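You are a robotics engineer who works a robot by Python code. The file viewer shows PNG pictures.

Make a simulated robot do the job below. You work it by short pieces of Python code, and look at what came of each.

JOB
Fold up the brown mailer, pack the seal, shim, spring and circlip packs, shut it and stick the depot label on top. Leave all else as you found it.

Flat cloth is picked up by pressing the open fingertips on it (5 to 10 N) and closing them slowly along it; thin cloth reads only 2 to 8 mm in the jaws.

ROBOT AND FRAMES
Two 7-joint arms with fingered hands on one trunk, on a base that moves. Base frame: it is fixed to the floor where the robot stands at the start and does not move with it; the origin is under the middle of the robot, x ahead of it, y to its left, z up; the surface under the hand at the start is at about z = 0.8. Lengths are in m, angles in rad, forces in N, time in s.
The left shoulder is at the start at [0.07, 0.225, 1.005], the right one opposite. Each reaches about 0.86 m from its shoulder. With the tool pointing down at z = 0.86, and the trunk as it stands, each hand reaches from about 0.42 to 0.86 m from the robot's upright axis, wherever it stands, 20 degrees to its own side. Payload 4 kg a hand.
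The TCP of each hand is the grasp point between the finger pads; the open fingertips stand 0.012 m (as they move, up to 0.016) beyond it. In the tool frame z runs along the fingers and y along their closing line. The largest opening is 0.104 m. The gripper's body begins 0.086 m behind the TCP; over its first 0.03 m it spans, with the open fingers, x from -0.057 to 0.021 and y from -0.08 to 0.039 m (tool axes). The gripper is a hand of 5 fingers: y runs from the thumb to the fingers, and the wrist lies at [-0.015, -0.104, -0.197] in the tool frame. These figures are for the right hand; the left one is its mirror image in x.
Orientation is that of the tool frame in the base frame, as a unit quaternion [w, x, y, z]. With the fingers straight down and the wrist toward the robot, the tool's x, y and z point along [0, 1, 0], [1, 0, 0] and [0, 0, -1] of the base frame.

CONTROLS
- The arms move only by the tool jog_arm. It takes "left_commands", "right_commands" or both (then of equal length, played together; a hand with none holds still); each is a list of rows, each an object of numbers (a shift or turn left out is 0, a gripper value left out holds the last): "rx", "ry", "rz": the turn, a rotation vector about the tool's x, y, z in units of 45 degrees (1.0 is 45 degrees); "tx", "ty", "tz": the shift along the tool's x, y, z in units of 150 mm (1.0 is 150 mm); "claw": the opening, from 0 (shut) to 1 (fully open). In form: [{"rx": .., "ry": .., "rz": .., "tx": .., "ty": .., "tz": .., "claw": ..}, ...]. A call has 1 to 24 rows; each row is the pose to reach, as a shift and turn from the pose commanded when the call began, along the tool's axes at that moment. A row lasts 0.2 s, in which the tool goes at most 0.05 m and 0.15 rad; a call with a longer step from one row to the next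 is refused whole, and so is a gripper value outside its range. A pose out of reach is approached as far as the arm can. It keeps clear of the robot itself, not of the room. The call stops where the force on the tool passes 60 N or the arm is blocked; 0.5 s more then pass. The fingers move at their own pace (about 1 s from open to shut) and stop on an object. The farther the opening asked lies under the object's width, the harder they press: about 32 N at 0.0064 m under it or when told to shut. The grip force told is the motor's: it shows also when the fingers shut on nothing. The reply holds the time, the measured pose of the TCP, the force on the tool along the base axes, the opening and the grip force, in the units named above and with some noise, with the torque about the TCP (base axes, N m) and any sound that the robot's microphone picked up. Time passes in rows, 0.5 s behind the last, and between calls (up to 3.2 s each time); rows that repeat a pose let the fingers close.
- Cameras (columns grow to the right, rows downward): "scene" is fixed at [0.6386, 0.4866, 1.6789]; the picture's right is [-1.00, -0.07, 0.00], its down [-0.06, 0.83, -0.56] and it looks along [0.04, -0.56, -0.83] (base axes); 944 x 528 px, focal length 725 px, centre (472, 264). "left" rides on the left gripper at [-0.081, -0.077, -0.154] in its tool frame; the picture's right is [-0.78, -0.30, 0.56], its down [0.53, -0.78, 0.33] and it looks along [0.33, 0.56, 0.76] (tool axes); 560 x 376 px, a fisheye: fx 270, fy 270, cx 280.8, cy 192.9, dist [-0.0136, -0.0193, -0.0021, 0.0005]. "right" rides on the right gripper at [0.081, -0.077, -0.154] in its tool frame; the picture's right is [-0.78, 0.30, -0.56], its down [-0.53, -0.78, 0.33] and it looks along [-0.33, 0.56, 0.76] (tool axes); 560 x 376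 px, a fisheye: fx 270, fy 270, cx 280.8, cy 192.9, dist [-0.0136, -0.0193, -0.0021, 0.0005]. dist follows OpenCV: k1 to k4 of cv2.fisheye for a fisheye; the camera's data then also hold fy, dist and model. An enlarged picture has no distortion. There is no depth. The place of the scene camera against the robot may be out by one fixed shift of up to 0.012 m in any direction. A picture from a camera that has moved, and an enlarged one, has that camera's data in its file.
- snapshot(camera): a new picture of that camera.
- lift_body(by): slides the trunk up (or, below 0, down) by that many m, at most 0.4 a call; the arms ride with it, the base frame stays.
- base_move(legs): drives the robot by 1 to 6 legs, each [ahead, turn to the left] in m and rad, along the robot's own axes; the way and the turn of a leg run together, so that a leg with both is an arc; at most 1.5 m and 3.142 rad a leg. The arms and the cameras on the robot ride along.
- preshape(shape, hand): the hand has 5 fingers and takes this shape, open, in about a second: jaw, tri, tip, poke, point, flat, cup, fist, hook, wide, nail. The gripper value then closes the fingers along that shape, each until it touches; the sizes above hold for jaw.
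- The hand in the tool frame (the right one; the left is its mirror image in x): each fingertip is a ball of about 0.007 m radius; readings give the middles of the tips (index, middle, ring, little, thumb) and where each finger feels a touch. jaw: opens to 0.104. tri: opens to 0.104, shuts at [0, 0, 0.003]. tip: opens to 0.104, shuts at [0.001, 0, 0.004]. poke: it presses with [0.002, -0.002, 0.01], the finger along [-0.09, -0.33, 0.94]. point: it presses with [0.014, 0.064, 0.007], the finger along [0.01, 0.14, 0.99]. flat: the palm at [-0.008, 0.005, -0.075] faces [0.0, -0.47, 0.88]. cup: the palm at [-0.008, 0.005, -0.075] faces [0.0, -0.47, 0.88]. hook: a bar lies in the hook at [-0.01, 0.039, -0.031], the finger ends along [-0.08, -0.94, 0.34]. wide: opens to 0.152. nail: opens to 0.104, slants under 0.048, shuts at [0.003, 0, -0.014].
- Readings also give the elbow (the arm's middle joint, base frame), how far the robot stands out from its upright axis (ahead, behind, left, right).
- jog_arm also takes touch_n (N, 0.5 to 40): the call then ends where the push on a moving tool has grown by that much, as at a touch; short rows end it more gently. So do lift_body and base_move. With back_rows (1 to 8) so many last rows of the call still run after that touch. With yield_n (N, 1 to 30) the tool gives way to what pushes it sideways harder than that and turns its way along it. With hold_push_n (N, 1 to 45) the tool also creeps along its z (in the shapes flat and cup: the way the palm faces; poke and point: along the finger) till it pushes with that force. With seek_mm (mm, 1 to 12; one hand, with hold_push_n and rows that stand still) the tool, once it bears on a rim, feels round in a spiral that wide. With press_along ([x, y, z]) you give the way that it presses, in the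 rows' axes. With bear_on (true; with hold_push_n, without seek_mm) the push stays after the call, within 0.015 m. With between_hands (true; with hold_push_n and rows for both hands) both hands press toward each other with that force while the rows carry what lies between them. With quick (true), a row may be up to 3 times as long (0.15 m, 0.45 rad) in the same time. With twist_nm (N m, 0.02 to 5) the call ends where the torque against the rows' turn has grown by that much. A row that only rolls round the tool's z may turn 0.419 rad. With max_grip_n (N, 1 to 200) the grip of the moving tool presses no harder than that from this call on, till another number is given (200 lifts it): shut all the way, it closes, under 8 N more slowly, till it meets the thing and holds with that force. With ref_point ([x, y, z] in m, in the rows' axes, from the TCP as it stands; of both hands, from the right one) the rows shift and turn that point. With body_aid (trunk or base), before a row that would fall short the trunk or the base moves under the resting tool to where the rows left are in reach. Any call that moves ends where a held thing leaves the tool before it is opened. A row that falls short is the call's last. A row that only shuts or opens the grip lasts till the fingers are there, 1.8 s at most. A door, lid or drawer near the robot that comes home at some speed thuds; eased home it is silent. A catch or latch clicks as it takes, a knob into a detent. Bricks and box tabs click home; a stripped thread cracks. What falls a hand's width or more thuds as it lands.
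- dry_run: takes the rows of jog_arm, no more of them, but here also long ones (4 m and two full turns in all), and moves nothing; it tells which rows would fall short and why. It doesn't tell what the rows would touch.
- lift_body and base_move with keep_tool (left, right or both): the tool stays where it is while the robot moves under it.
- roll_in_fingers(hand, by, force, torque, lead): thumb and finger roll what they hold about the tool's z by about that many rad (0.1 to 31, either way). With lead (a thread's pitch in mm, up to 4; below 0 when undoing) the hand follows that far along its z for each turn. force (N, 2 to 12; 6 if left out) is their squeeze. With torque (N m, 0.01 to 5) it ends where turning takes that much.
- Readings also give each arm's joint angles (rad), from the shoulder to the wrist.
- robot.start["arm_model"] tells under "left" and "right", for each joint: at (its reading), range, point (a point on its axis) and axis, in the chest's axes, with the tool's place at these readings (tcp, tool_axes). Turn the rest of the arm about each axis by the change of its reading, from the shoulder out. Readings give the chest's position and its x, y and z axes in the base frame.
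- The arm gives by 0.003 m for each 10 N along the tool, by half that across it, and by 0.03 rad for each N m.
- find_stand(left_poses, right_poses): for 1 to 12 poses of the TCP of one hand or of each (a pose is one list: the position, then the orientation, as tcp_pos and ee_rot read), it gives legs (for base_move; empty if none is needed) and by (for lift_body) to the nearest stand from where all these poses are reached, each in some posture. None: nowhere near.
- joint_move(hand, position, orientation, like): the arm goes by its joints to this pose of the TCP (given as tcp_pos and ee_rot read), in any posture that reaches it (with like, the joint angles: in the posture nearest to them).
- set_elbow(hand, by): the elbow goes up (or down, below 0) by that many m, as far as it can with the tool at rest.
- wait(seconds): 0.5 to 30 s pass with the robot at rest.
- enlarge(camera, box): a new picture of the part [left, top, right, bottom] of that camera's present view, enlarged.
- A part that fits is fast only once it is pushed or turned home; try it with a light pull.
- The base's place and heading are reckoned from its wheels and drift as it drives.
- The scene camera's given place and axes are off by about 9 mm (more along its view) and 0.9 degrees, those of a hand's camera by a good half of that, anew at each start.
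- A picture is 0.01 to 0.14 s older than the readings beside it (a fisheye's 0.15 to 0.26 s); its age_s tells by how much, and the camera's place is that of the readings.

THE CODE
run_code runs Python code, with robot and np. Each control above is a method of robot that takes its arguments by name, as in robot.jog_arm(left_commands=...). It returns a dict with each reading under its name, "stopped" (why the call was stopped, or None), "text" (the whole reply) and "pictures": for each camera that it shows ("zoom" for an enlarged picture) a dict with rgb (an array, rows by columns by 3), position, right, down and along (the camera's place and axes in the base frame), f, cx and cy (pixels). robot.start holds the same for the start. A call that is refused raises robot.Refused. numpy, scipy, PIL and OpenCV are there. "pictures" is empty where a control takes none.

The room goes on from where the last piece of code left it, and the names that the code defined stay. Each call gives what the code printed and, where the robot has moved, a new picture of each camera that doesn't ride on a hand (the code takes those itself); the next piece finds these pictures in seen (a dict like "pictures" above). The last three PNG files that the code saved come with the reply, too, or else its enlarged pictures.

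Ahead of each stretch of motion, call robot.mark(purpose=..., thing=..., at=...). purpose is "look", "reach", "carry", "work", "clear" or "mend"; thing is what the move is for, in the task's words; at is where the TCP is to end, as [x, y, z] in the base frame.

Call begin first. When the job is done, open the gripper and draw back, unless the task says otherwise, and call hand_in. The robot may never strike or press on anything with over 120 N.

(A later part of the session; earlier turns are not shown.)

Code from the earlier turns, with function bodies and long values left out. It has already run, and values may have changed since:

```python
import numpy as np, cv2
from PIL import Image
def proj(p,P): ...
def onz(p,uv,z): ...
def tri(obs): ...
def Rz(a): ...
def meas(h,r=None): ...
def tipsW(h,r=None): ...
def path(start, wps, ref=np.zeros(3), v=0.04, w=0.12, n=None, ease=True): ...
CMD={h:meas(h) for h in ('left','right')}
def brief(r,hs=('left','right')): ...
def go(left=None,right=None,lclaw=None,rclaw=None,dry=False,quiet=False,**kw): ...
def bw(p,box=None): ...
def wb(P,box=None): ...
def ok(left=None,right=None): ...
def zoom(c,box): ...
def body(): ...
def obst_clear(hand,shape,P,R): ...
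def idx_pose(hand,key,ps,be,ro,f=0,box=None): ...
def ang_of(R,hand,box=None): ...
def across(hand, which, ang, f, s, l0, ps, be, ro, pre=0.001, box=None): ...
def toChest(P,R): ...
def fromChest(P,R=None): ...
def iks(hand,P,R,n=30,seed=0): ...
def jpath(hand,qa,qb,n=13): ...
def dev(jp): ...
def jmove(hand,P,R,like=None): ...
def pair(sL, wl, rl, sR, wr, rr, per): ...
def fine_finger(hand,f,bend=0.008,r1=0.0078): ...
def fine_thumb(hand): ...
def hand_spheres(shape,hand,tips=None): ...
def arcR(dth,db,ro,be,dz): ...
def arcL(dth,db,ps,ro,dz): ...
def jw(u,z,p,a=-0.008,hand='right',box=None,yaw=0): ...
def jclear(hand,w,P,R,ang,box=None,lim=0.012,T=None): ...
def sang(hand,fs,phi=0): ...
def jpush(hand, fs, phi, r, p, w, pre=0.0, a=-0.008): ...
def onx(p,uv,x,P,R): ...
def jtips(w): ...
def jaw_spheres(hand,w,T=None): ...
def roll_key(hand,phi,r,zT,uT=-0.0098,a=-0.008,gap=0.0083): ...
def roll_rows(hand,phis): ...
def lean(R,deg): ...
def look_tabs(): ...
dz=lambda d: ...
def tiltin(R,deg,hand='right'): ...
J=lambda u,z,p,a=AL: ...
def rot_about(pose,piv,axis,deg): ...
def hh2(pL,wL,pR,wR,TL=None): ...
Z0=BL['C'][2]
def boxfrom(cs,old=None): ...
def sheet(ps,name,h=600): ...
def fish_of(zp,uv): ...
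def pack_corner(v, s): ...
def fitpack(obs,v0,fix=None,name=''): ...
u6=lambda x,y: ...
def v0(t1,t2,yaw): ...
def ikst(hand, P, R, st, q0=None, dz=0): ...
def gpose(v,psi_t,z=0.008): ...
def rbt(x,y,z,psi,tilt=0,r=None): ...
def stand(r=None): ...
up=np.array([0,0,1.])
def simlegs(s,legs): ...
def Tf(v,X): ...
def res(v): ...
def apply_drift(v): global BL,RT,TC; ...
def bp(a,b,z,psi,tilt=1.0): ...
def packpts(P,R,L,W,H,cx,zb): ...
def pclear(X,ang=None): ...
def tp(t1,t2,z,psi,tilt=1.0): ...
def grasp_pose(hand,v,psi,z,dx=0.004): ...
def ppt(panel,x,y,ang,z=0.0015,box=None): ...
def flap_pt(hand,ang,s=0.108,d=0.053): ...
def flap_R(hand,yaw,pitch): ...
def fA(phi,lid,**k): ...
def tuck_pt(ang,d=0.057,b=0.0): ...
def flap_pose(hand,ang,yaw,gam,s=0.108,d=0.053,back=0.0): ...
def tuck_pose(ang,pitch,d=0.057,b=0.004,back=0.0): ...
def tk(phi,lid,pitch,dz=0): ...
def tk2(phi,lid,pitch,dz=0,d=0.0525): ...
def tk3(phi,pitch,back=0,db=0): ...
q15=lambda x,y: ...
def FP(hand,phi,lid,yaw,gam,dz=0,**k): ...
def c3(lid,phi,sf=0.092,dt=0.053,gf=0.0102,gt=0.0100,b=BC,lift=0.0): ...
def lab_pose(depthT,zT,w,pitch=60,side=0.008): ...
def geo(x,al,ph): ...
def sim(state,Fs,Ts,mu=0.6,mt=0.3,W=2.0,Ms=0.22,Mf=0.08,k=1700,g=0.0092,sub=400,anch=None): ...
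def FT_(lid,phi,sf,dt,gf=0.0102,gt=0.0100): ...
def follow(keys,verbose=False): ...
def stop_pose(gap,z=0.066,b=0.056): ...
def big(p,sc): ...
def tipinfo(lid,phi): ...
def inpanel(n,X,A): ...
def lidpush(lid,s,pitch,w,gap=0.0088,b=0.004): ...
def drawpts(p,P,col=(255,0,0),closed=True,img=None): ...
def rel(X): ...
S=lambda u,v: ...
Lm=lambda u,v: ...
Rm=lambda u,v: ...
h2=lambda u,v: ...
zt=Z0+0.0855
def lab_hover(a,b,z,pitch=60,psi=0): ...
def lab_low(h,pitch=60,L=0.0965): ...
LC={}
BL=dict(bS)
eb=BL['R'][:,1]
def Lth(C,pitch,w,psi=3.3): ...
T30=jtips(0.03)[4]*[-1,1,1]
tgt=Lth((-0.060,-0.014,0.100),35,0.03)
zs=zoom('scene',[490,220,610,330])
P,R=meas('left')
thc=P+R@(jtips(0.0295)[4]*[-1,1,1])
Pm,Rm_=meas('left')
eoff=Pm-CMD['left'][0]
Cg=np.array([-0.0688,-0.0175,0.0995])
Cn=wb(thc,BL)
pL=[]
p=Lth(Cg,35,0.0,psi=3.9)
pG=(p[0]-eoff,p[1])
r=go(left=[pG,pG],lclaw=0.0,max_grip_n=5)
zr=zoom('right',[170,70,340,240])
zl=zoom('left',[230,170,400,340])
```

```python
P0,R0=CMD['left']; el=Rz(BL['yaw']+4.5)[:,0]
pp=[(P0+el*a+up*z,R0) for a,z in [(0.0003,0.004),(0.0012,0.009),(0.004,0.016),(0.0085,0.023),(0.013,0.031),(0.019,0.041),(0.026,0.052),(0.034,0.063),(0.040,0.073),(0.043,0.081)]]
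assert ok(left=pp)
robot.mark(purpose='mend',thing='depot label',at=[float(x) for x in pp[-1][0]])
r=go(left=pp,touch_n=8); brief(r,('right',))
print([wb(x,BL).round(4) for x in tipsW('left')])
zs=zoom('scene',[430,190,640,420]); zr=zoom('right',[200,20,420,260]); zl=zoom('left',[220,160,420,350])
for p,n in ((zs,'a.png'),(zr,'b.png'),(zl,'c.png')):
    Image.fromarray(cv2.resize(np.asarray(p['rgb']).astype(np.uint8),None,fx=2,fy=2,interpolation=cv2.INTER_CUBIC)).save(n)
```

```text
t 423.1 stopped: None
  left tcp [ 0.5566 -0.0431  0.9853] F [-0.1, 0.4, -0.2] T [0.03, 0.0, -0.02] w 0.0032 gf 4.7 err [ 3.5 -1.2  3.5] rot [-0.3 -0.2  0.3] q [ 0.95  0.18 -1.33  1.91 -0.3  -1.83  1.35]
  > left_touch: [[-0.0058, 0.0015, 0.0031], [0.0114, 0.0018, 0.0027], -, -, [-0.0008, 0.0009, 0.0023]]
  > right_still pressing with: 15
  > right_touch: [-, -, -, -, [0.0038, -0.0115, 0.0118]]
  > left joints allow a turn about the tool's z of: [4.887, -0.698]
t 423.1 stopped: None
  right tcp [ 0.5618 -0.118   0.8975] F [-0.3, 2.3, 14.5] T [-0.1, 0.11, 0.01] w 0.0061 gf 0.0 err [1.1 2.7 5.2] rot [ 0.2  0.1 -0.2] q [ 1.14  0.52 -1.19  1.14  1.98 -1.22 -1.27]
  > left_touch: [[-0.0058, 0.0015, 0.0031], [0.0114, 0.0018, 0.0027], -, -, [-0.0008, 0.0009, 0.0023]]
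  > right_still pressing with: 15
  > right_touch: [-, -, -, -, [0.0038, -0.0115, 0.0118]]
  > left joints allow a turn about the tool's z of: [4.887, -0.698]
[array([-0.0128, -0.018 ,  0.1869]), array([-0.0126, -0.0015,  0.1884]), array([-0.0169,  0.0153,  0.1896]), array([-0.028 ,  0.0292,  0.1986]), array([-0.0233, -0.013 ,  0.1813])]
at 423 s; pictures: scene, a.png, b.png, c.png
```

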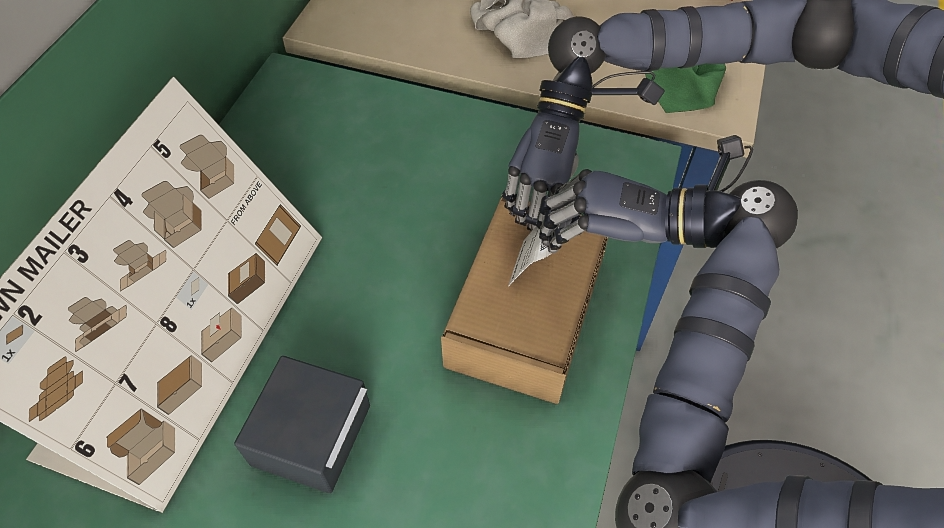

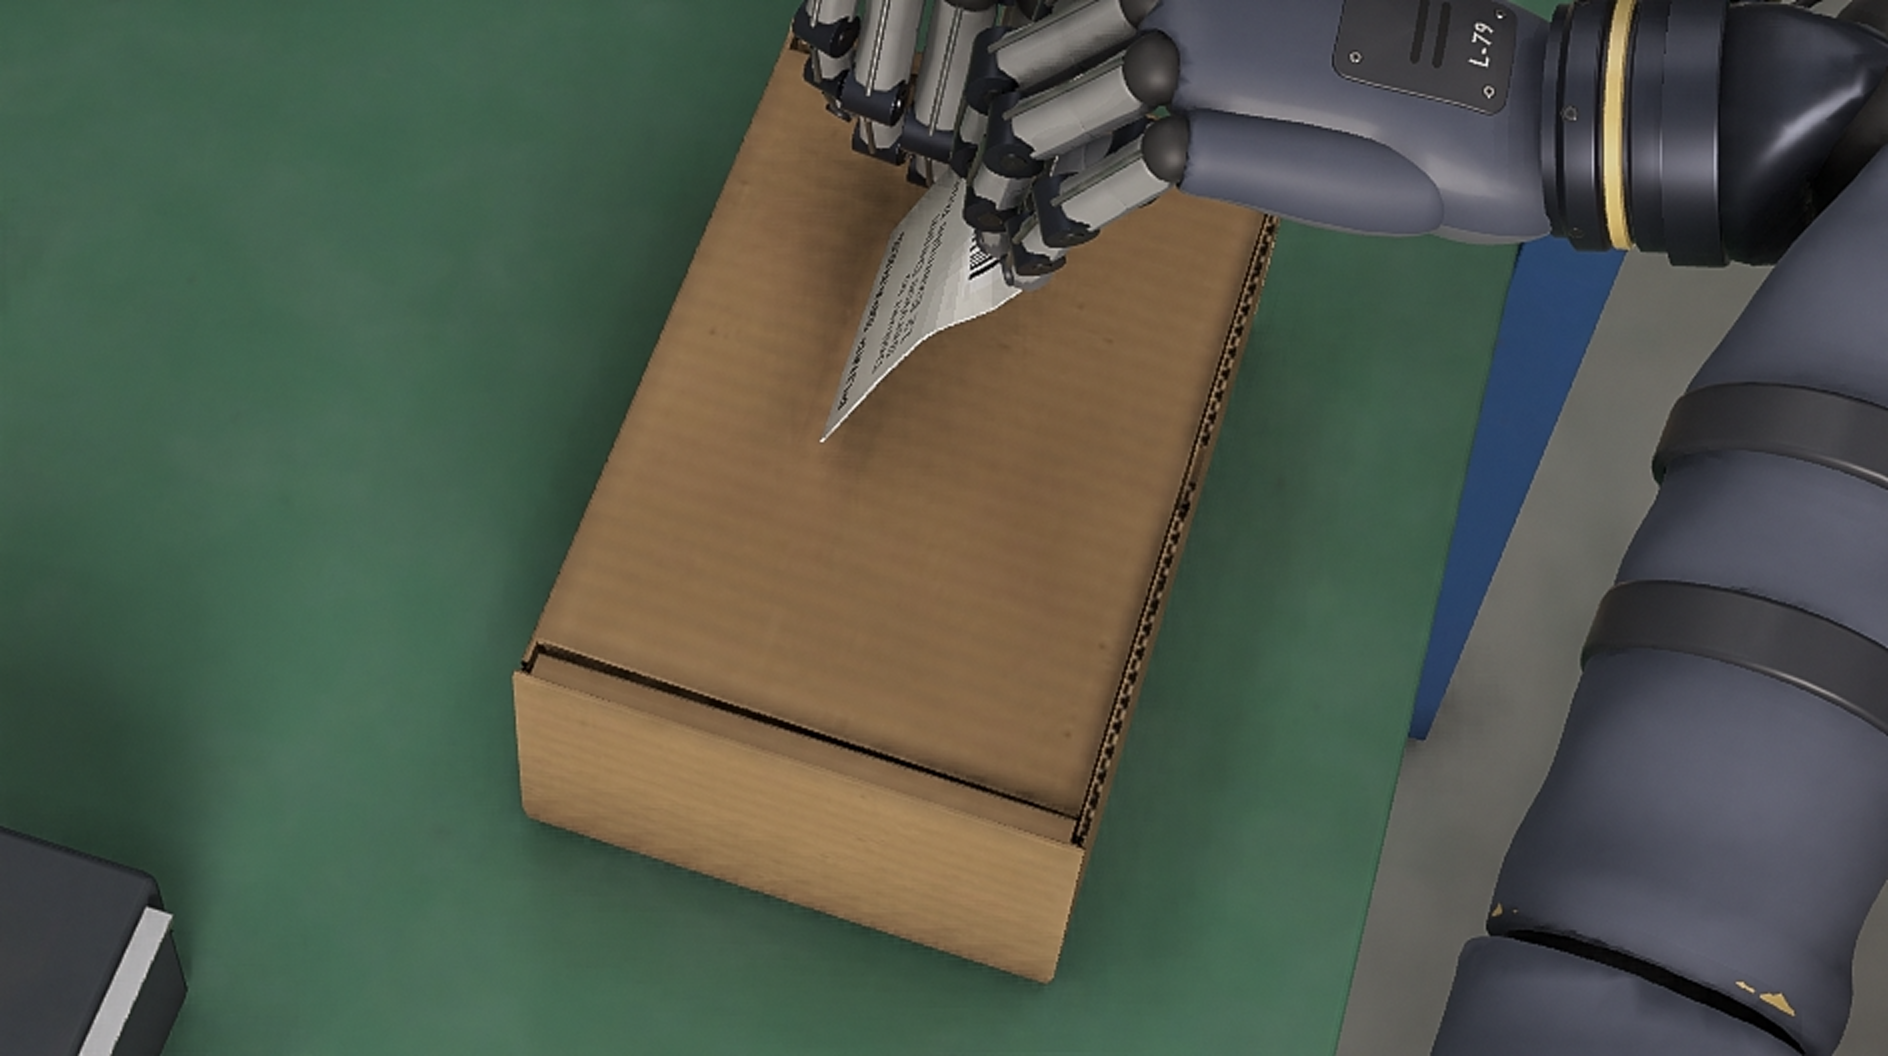

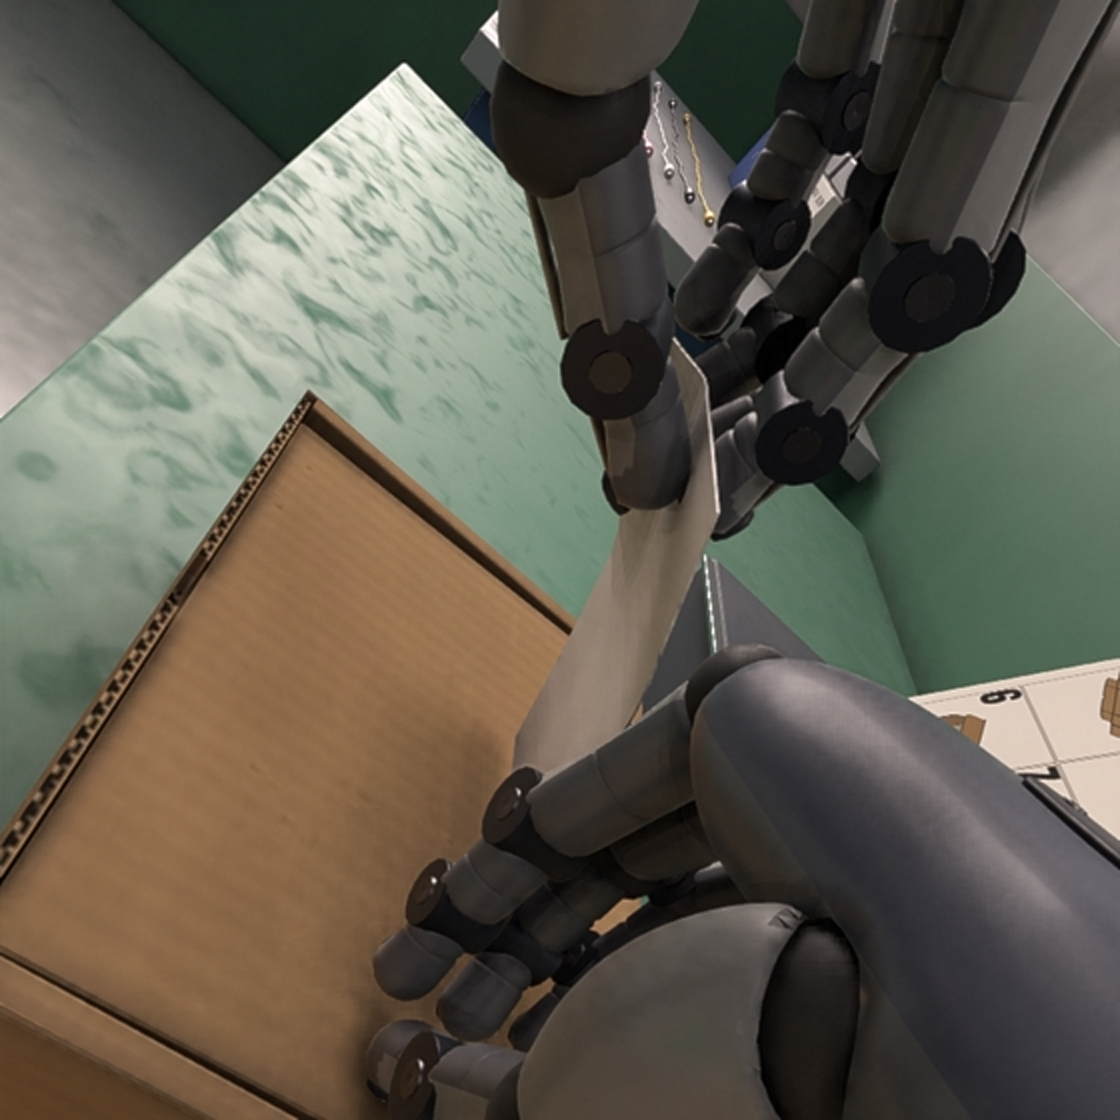

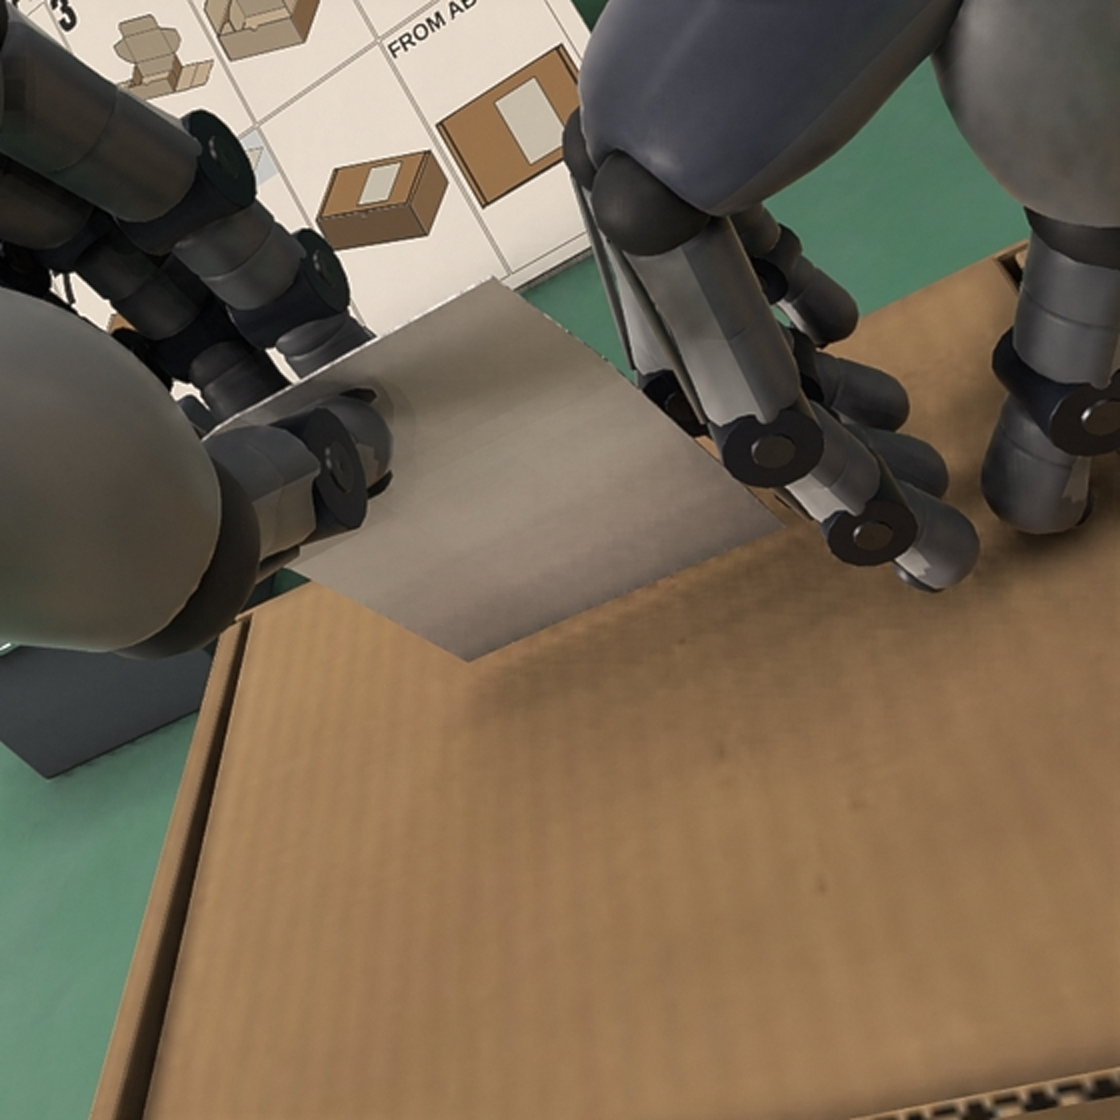

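```python
bS=boxfrom({'LB':onz(zs,h2(513,673),zt),'LF':onz(zs,h2(1084,849),zt)})
print('R cam LF',wb(onz(zr,h2(308,391),zt),BL),'scene LB, LF',wb(onz(zs,h2(513,673),zt),BL),wb(onz(zs,h2(1084,849),zt),BL))
P,R=meas('left')
for k,o in {'BR':[(zs,h2(897,222)),(zl,h2(785,526))],'BL':[(zs,h2(821,442)),(zl,h2(468,661))],'FR':[(zr,h2(718,510)),(zl,h2(492,277))]}.items():
    X,e=tri(o); LC[k]=X; print(k,wb(X,BL).round(4),np.round(e,4),'tool',(R.T@(X-P)).round(4))
print(np.linalg.norm(LC['BR']-LC['BL']),np.linalg.norm(LC['BR']-LC['FR'])); print('tcp',wb(P,BL))
d=wb(LC['BL'],BL)-wb(LC['BR'],BL); print('yaw',np.degrees(np.arctan2(-d[0],d[1])),'roll',np.degrees(np.arctan2(d[2],d[1])))
print('R tips',[wb(x,BL).round(4) for x in tipsW('right')])
```

```text
box [ 0.5821 -0.0354] -16.13 table [0.1539 0.3797 0.    ] {'LB': array([ 78.3, 119. ]), 'LF': array([-78.3, 119. ])}
R cam LF [-0.0783  0.1211  0.0855] scene LB, LF [0.0803 0.1208 0.0855] [-0.0764  0.1209  0.0855]
BR [ 0.0238 -0.0479  0.0921] [0.0027 0.0027] tool [-0.0379 -0.0205  0.1008]
BL [0.0227 0.0295 0.0916] [0.0014 0.0014] tool [ 0.0393 -0.0167  0.1035]
FR [-0.022  -0.0491  0.1922] [0.0007 0.0007] tool [-0.0363  0.     -0.0074]
0.07736375667890302 0.11014922033514951
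tcp [-0.0205 -0.0126  0.186 ]
yaw 0.7929414658682612 roll -0.3249587602672325
R tips [array([-0.0005, -0.0733,  0.0969]), array([ 0.0159, -0.0732,  0.0964]), array([ 0.0325, -0.0733,  0.1003]), array([ 0.0485, -0.074 ,  0.1117]), array([ 0.006 , -0.0913,  0.0937])]
at 423 s; pictures: none, as the robot has not moved
```

```python
BL=dict(BL); BL['C']=np.array([0.5811,-0.0360,Z0])
far=(LC['BR']+LC['BL'])/2; print(wb(far,BL))
Pc,Rc=CMD['left']; Pm,Rm_=meas('left'); eoff=Pm-Pc
FE2=Rc.T@(far-Pm); Rn=Rz(-1.4)@Rc
hov=(bw([0.0575,-0.020,0.094],BL)-Rn@FE2-eoff,Rn); print(wb(hov[0]+eoff,BL))
pL=[CMD['left']]+path(CMD['left'],[((Pc+hov[0])/2+up*0.003,Rz(-0.7)@Rc),hov],n=6)
waitR=bp(0.03,-0.104,0.118,90,9); PR,RR_=CMD['right']
pR=path(CMD['right'],[(PR+up*0.014-eb*0.002,RR_),bp(0.018,-0.101,0.115,90,10),waitR],n=7)
def maxb(p,w):
    S,N=jaw_spheres('right',w); X=np.array([wb(x,BL) for x in S[:,:3]@p[1].T+p[0]]); m=X[:,2]<0.2; return (X[m,1]+S[m,3]).max().round(4)
for a,b in zip(pL,pR): print(wb(a[0]+eoff,BL).round(4),wb(b[0],BL).round(4),hh2(a,0.0,b,0.004),'R max b',maxb(b,0.004),'label right edge',(wb(a[0]+eoff+a[1]@FE2,BL)[1]-0.0385).round(4))
assert ok(left=pL,right=pR)
robot.mark(purpose='mend',thing='depot label',at=[float(x) for x in hov[0]])
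r=go(left=pL,right=pR)
zs=zoom('scene',[430,170,640,420]); zr=zoom('right',[200,20,420,260]); zl=zoom('left',[220,160,420,350])
for p,n in ((zs,'a.png'),(zr,'b.png'),(zl,'c.png')):
    Image.fromarray(cv2.resize(np.asarray(p['rgb']).astype(np.uint8),None,fx=2,fy=2,interpolation=cv2.INTER_CUBIC)).save(n)
```

```text
[ 0.0221 -0.0102  0.0918]
[ 0.0137 -0.0223  0.1882]
[-0.0216 -0.0136  0.186 ] [ 0.0037 -0.0872  0.0969] index-index 42 R max b -0.0566 label right edge -0.0487
[-0.0183 -0.0144  0.1873] [ 0.0037 -0.0884  0.1049] index-index 41 R max b -0.0578 label right edge -0.0496
[-0.0112 -0.0162  0.1893] [ 0.0057 -0.0913  0.1097] index-index 40 R max b -0.0603 label right edge -0.0516
[-0.0041 -0.0179  0.1901] [ 0.0121 -0.0971  0.1129] index-index 42 R max b -0.0656 label right edge -0.0536
[ 0.0031 -0.0197  0.1899] [ 0.0192 -0.1015  0.1154] index-index 44 R max b -0.0695 label right edge -0.0556
[ 0.0104 -0.0215  0.189 ] [ 0.0267 -0.1036  0.1174] index-index 43 R max b -0.0712 label right edge -0.0576
[ 0.0137 -0.0223  0.1882] [ 0.03  -0.104  0.118] index-index 42 R max b -0.0714 label right edge -0.0585
t 425.6 stopped: None
  left tcp [ 0.5855 -0.0623  0.9857] F [0.4, 0.6, -0.8] T [0.02, 0.01, 0.0] w 0.0032 gf 5.0 err [ 0.9 -2.3  1.7] rot [-0.1 -0.   0.8] q [ 0.98  0.17 -1.31  1.81 -0.26 -1.73  1.35]
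  right tcp [ 0.5819 -0.1447  0.9137] F [0.3, -0.5, 0.1] T [0.01, 0.01, 0.0] w 0.005 gf 0.0 err [ 0.9 -0.5 -3.6] rot [-0.   0.5 -0.1] q [ 1.21  0.47 -1.19  1.    1.96 -1.31 -1.3 ]
  > left_touch: [[-0.0062, 0.0018, 0.0032], [0.012, 0.0013, 0.0035], -, -, [-0.0006, 0.0009, 0.0025]]
  > left joints allow a turn about the tool's z of: [4.712, -0.873]
  > right joints allow a turn about the tool's z of: [2.269, -0.698]
at 426 s; pictures: scene, a.png, b.png, c.png
```

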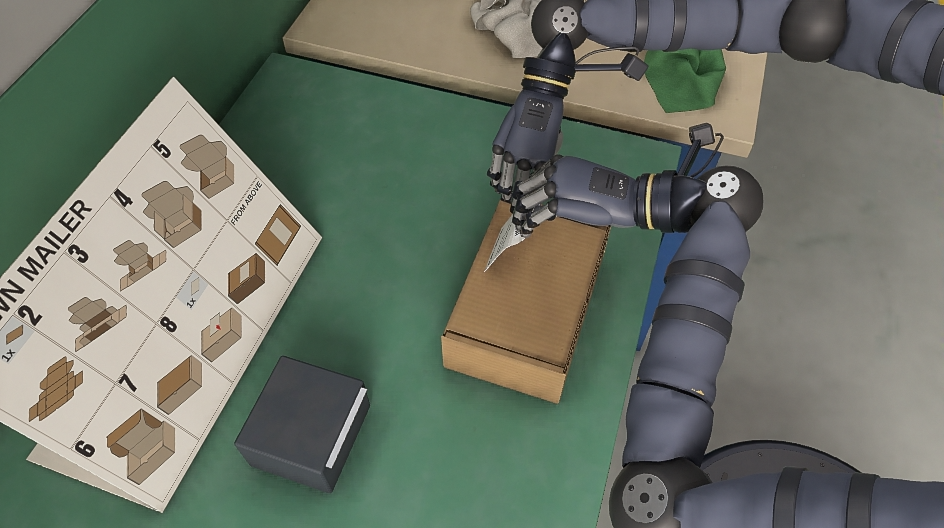

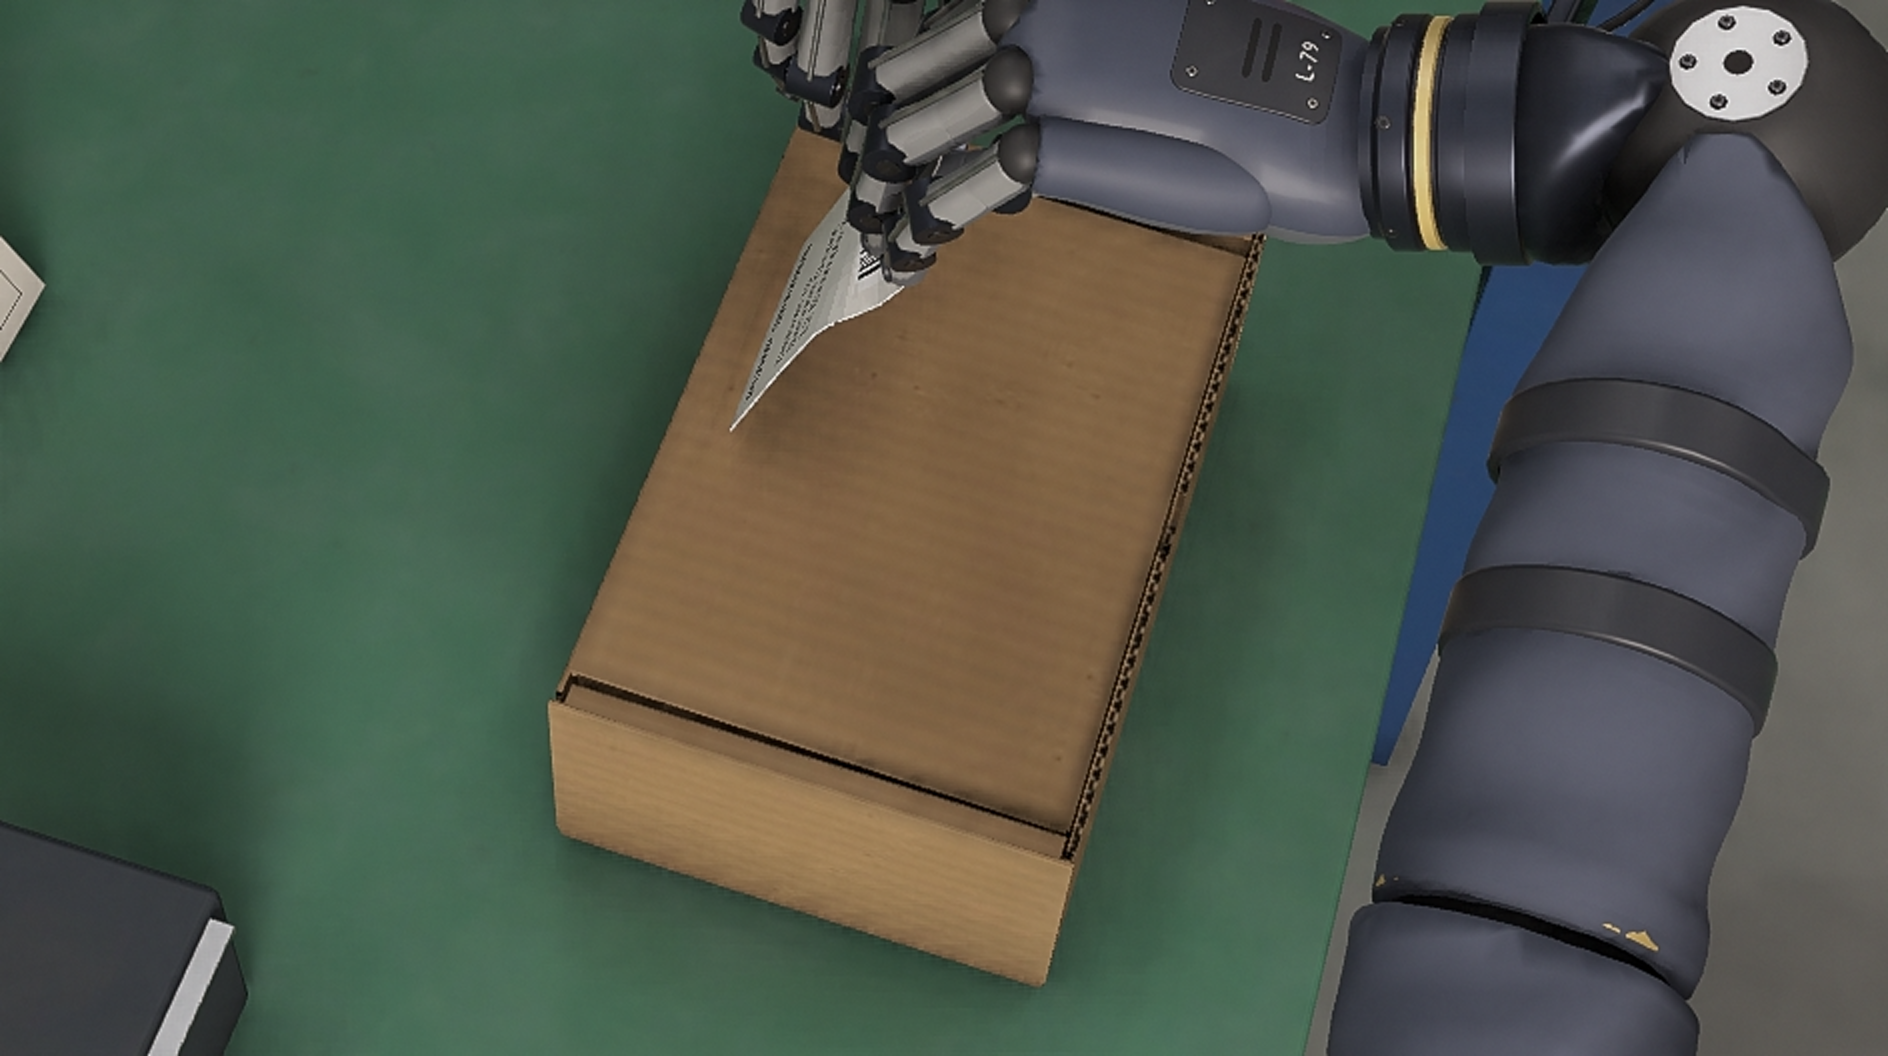

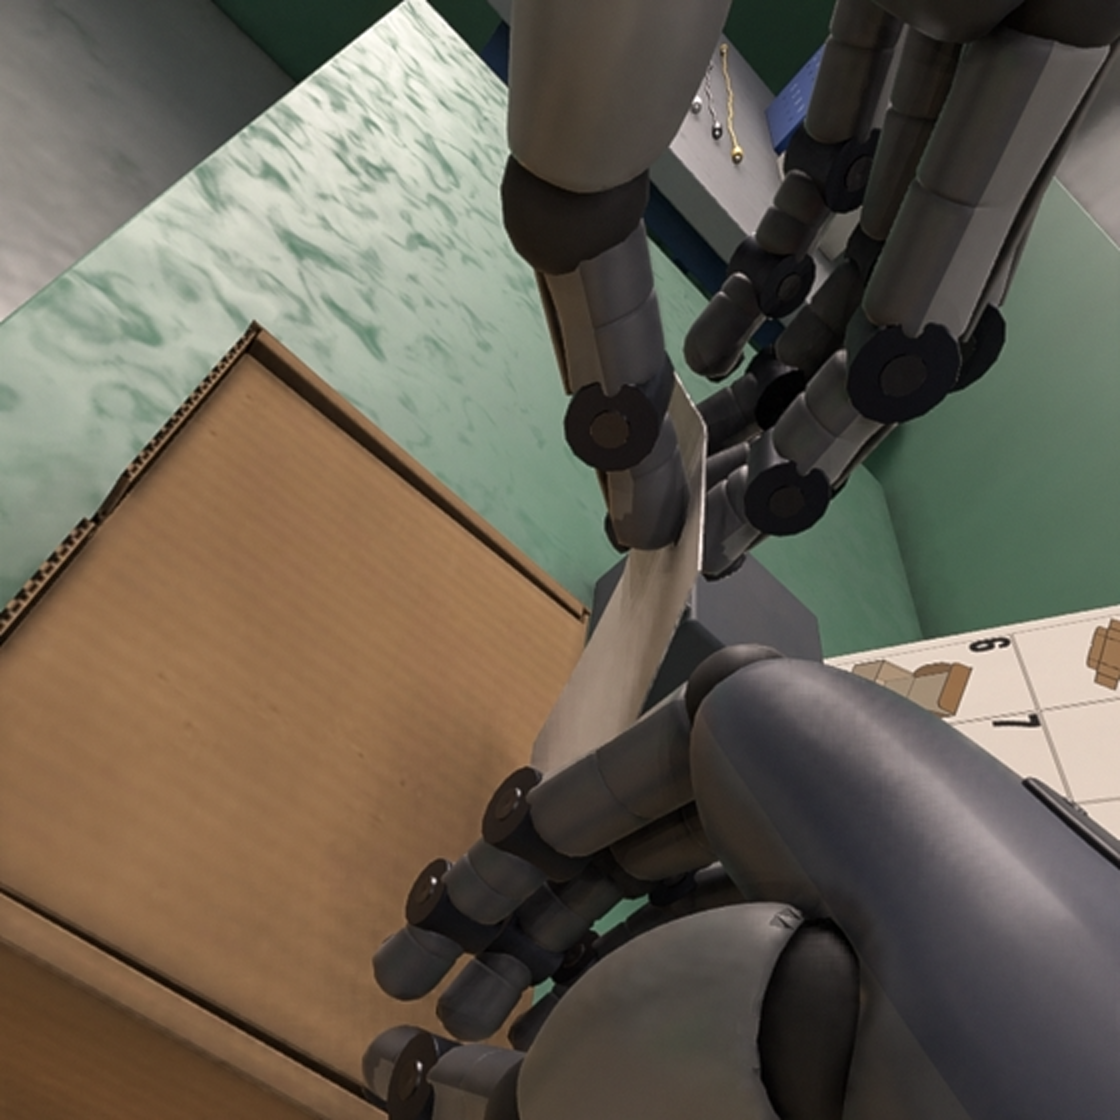

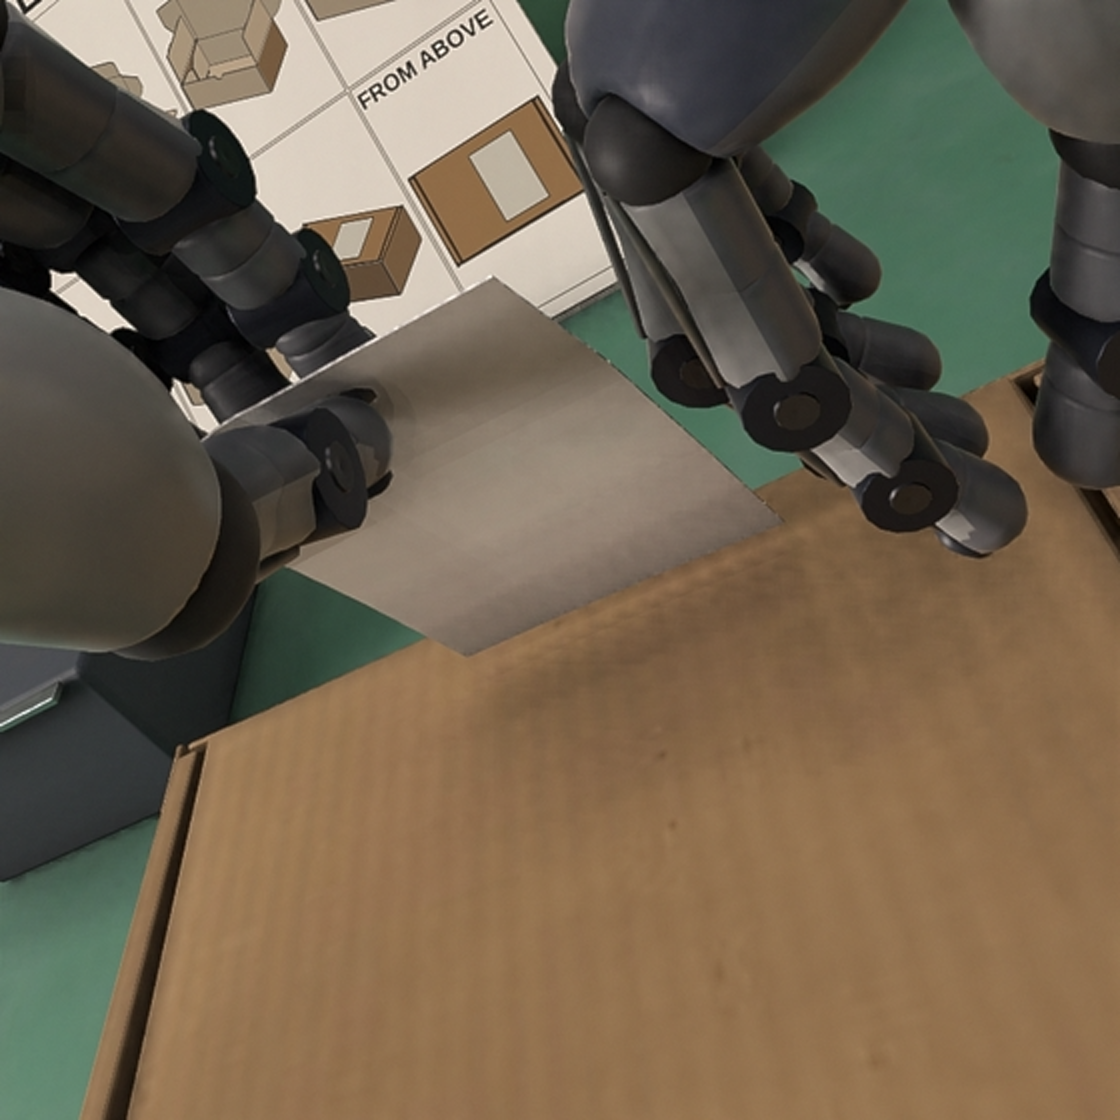

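```python
print('scene LB, LF',wb(onz(zs,h2(548,701),zt),BL),wb(onz(zs,h2(1075,862),zt),BL),'R cam LF, LB',wb(onz(zr,h2(254,321),zt),BL),wb(onz(zr,h2(592,617),zt),BL),'L cam LB',wb(onz(zl,h2(176,749),zt),BL))
P,R=meas('left')
for k,o in {'BL':[(zs,h2(729,432)),(zl,h2(468,656))],'FR':[(zr,h2(702,571)),(zl,h2(492,277))]}.items():
    X,e=tri(o); LC[k]=X; print(k,wb(X,BL).round(4),np.round(e,4),'tool',(R.T@(X-P)).round(4))
zb_=LC['BL'][2]
for dz in (0,-0.002,0.002): print(dz,'BR via L cam',wb(onz(zl,h2(784,521),zb_+dz),BL).round(4),'BL via L cam',wb(onz(zl,h2(468,656),zb_+dz),BL).round(4),'BL via scene',wb(onz(zs,h2(729,432),zb_+dz),BL).round(4))
print('tcp',wb(P,BL))
```

```text
scene LB, LF [0.0793 0.119  0.0855] [-0.0778  0.1186  0.0855] R cam LF, LB [-0.0776  0.1168  0.0855] [0.0786 0.1125 0.0855] L cam LB [0.0775 0.1215 0.0855]
BL [0.0577 0.0182 0.0927] [0.0005 0.0005] tool [ 0.0398 -0.014   0.1045]
FR [ 0.0135 -0.0594  0.1929] [0.0001 0.0001] tool [-0.0354  0.0036 -0.0053]
0 BR via L cam [ 0.0557 -0.0581  0.0927] BL via L cam [0.0571 0.0183 0.0927] BL via scene [0.0582 0.0179 0.0927]
-0.002 BR via L cam [ 0.0579 -0.0575  0.0907] BL via L cam [0.0593 0.0198 0.0907] BL via scene [0.0586 0.0166 0.0907]
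0.002 BR via L cam [ 0.0536 -0.0587  0.0947] BL via L cam [0.0549 0.0168 0.0947] BL via scene [0.0578 0.0191 0.0947]
tcp [ 0.0115 -0.024   0.1864]
at 426 s; pictures: none, as the robot has not moved
```

```python
Pc,Rc=CMD['left']; Pm,Rm_=meas('left'); eoff=Pm-Pc+np.array([0.0005,0,0.001]); bT=wb(Pm,BL)[1]
h1=np.array([0.031*np.sin(np.radians(35)),-0.031*np.cos(np.radians(35))]); F0=np.array([0.0585,0.0855])
pts=[(0.0122,0.1825),(0.0115,0.178)]
for th,L in [(61,0.0745),(53,0.075),(44,0.0755),(35,0.0757),(26,0.0757),(18,0.0756),(12.5,0.0755),(10,0.0754)]:
    pts.append(tuple(F0+L*np.array([-np.cos(np.radians(th)),np.sin(np.radians(th))])-h1))
pL=[(bw([a,bT,z],BL)-eoff,Rc) for a,z in pts]
hovR=bp(0.035,-0.02,0.108,90,0.3)
pR=[CMD['right']]*5+path(CMD['right'],[bp(0.034,-0.06,0.123,90,5),bp(0.035,-0.026,0.117,90,1),hovR],n=7)
wR=[0.004]*7+[0.036]*5
for i,b in enumerate(pR):
    a=pL[min(i,len(pL)-1)]; print(wb(a[0]+eoff,BL).round(4),wb(b[0],BL).round(4),hh2(a,0.0,b,wR[i]),maxb(b,wR[i]))
assert ok(left=pL,right=pR)
robot.mark(purpose='mend',thing='depot label',at=[float(x) for x in pL[-1][0]])
r=go(left=pL,right=pR,rclaw=[w/0.104 for w in wR])
print(wb(meas('left')[0],BL),[wb(x,BL).round(4) for x in tipsW('right')])
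tg=[bw([a,b,0.0853 if a>0 else 0.083],BL) for a,b in [(0.0575,0.018),(0.0575,-0.058),(-0.0575,-0.058),(-0.0575,0.018)]]
zs=zoom('scene',[440,190,620,350]); zr=zoom('right',[140,90,380,330]); zl=zoom('left',[220,150,420,340])
for p,n in ((zs,'a.png'),(zr,'b.png'),(zl,'c.png')):
    Image.fromarray(cv2.resize(drawpts(p,tg),None,fx=2,fy=2,interpolation=cv2.INTER_CUBIC)).save(n)
```

```text
[ 0.0122 -0.024   0.1825] [ 0.03  -0.104  0.118] index-index 41 -0.0714
[ 0.0115 -0.024   0.178 ] [ 0.03  -0.104  0.118] index-index 40 -0.0714
[ 0.0046 -0.024   0.1761] [ 0.03  -0.104  0.118] index-index 41 -0.0714
[-0.0044 -0.024   0.1708] [ 0.03  -0.104  0.118] index-index 42 -0.0714
[-0.0136 -0.024   0.1633] [ 0.03  -0.104  0.118] index-index 45 -0.0714
[-0.0213 -0.024   0.1543] [ 0.0307 -0.0978  0.1195] index-index 44 -0.0649
[-0.0273 -0.024   0.1441] [ 0.0323 -0.0828  0.1219] index-index 38 -0.049
[-0.0312 -0.024   0.1343] [ 0.0335 -0.0673  0.1229] index-index 36 -0.0242
[-0.033  -0.024   0.1272] [ 0.0344 -0.0514  0.1226] index-index 39 -0.0072
[-0.0335 -0.024   0.124 ] [ 0.0349 -0.0349  0.12  ] middle-index 41 0.0104
[-0.0335 -0.024   0.124 ] [ 0.035  -0.0231  0.1141] ring-index 43 0.0231
[-0.0335 -0.024   0.124 ] [ 0.035 -0.02   0.108] index-thumb 42 0.0265
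t 428.4 stopped: None
  left tcp [ 0.5439 -0.0502  0.9245] F [-0.3, 0.8, 0.1] T [-0.02, 0.02, 0.02] w 0.0032 gf 4.6 err [ 3.1 -2.7  4. ] rot [-0.1 -0.   0.8] q [ 0.86  0.18 -1.42  1.84 -0.39 -1.76  1.45]
  right tcp [ 0.6085 -0.0653  0.9014] F [-0.8, 0.0, -0.3] T [0.04, 0.0, -0.01] w 0.036 gf 0.0 err [-0.7 -0.4 -5.9] rot [ 0.   0.5 -0.1] q [ 1.28  0.28 -1.31  0.99  1.82 -1.23 -1.1 ]
  > left_touch: [[-0.0062, 0.002, 0.0016], [0.0124, 0.0016, 0.0026], -, -, [-0.001, 0.001, 0.0031]]
  > left joints allow a turn about the tool's z of: [4.712, -0.698]
  > right joints allow a turn about the tool's z of: [3.316, -0.524]
[-0.0318 -0.024   0.1252] [array([0.0285, 0.0044, 0.0972]), array([0.0452, 0.0043, 0.0981]), array([0.0612, 0.0043, 0.1021]), array([0.0768, 0.0074, 0.1133]), array([ 0.0339, -0.0471,  0.0993])]
at 428 s; pictures: scene, a.png, b.png, c.png
```

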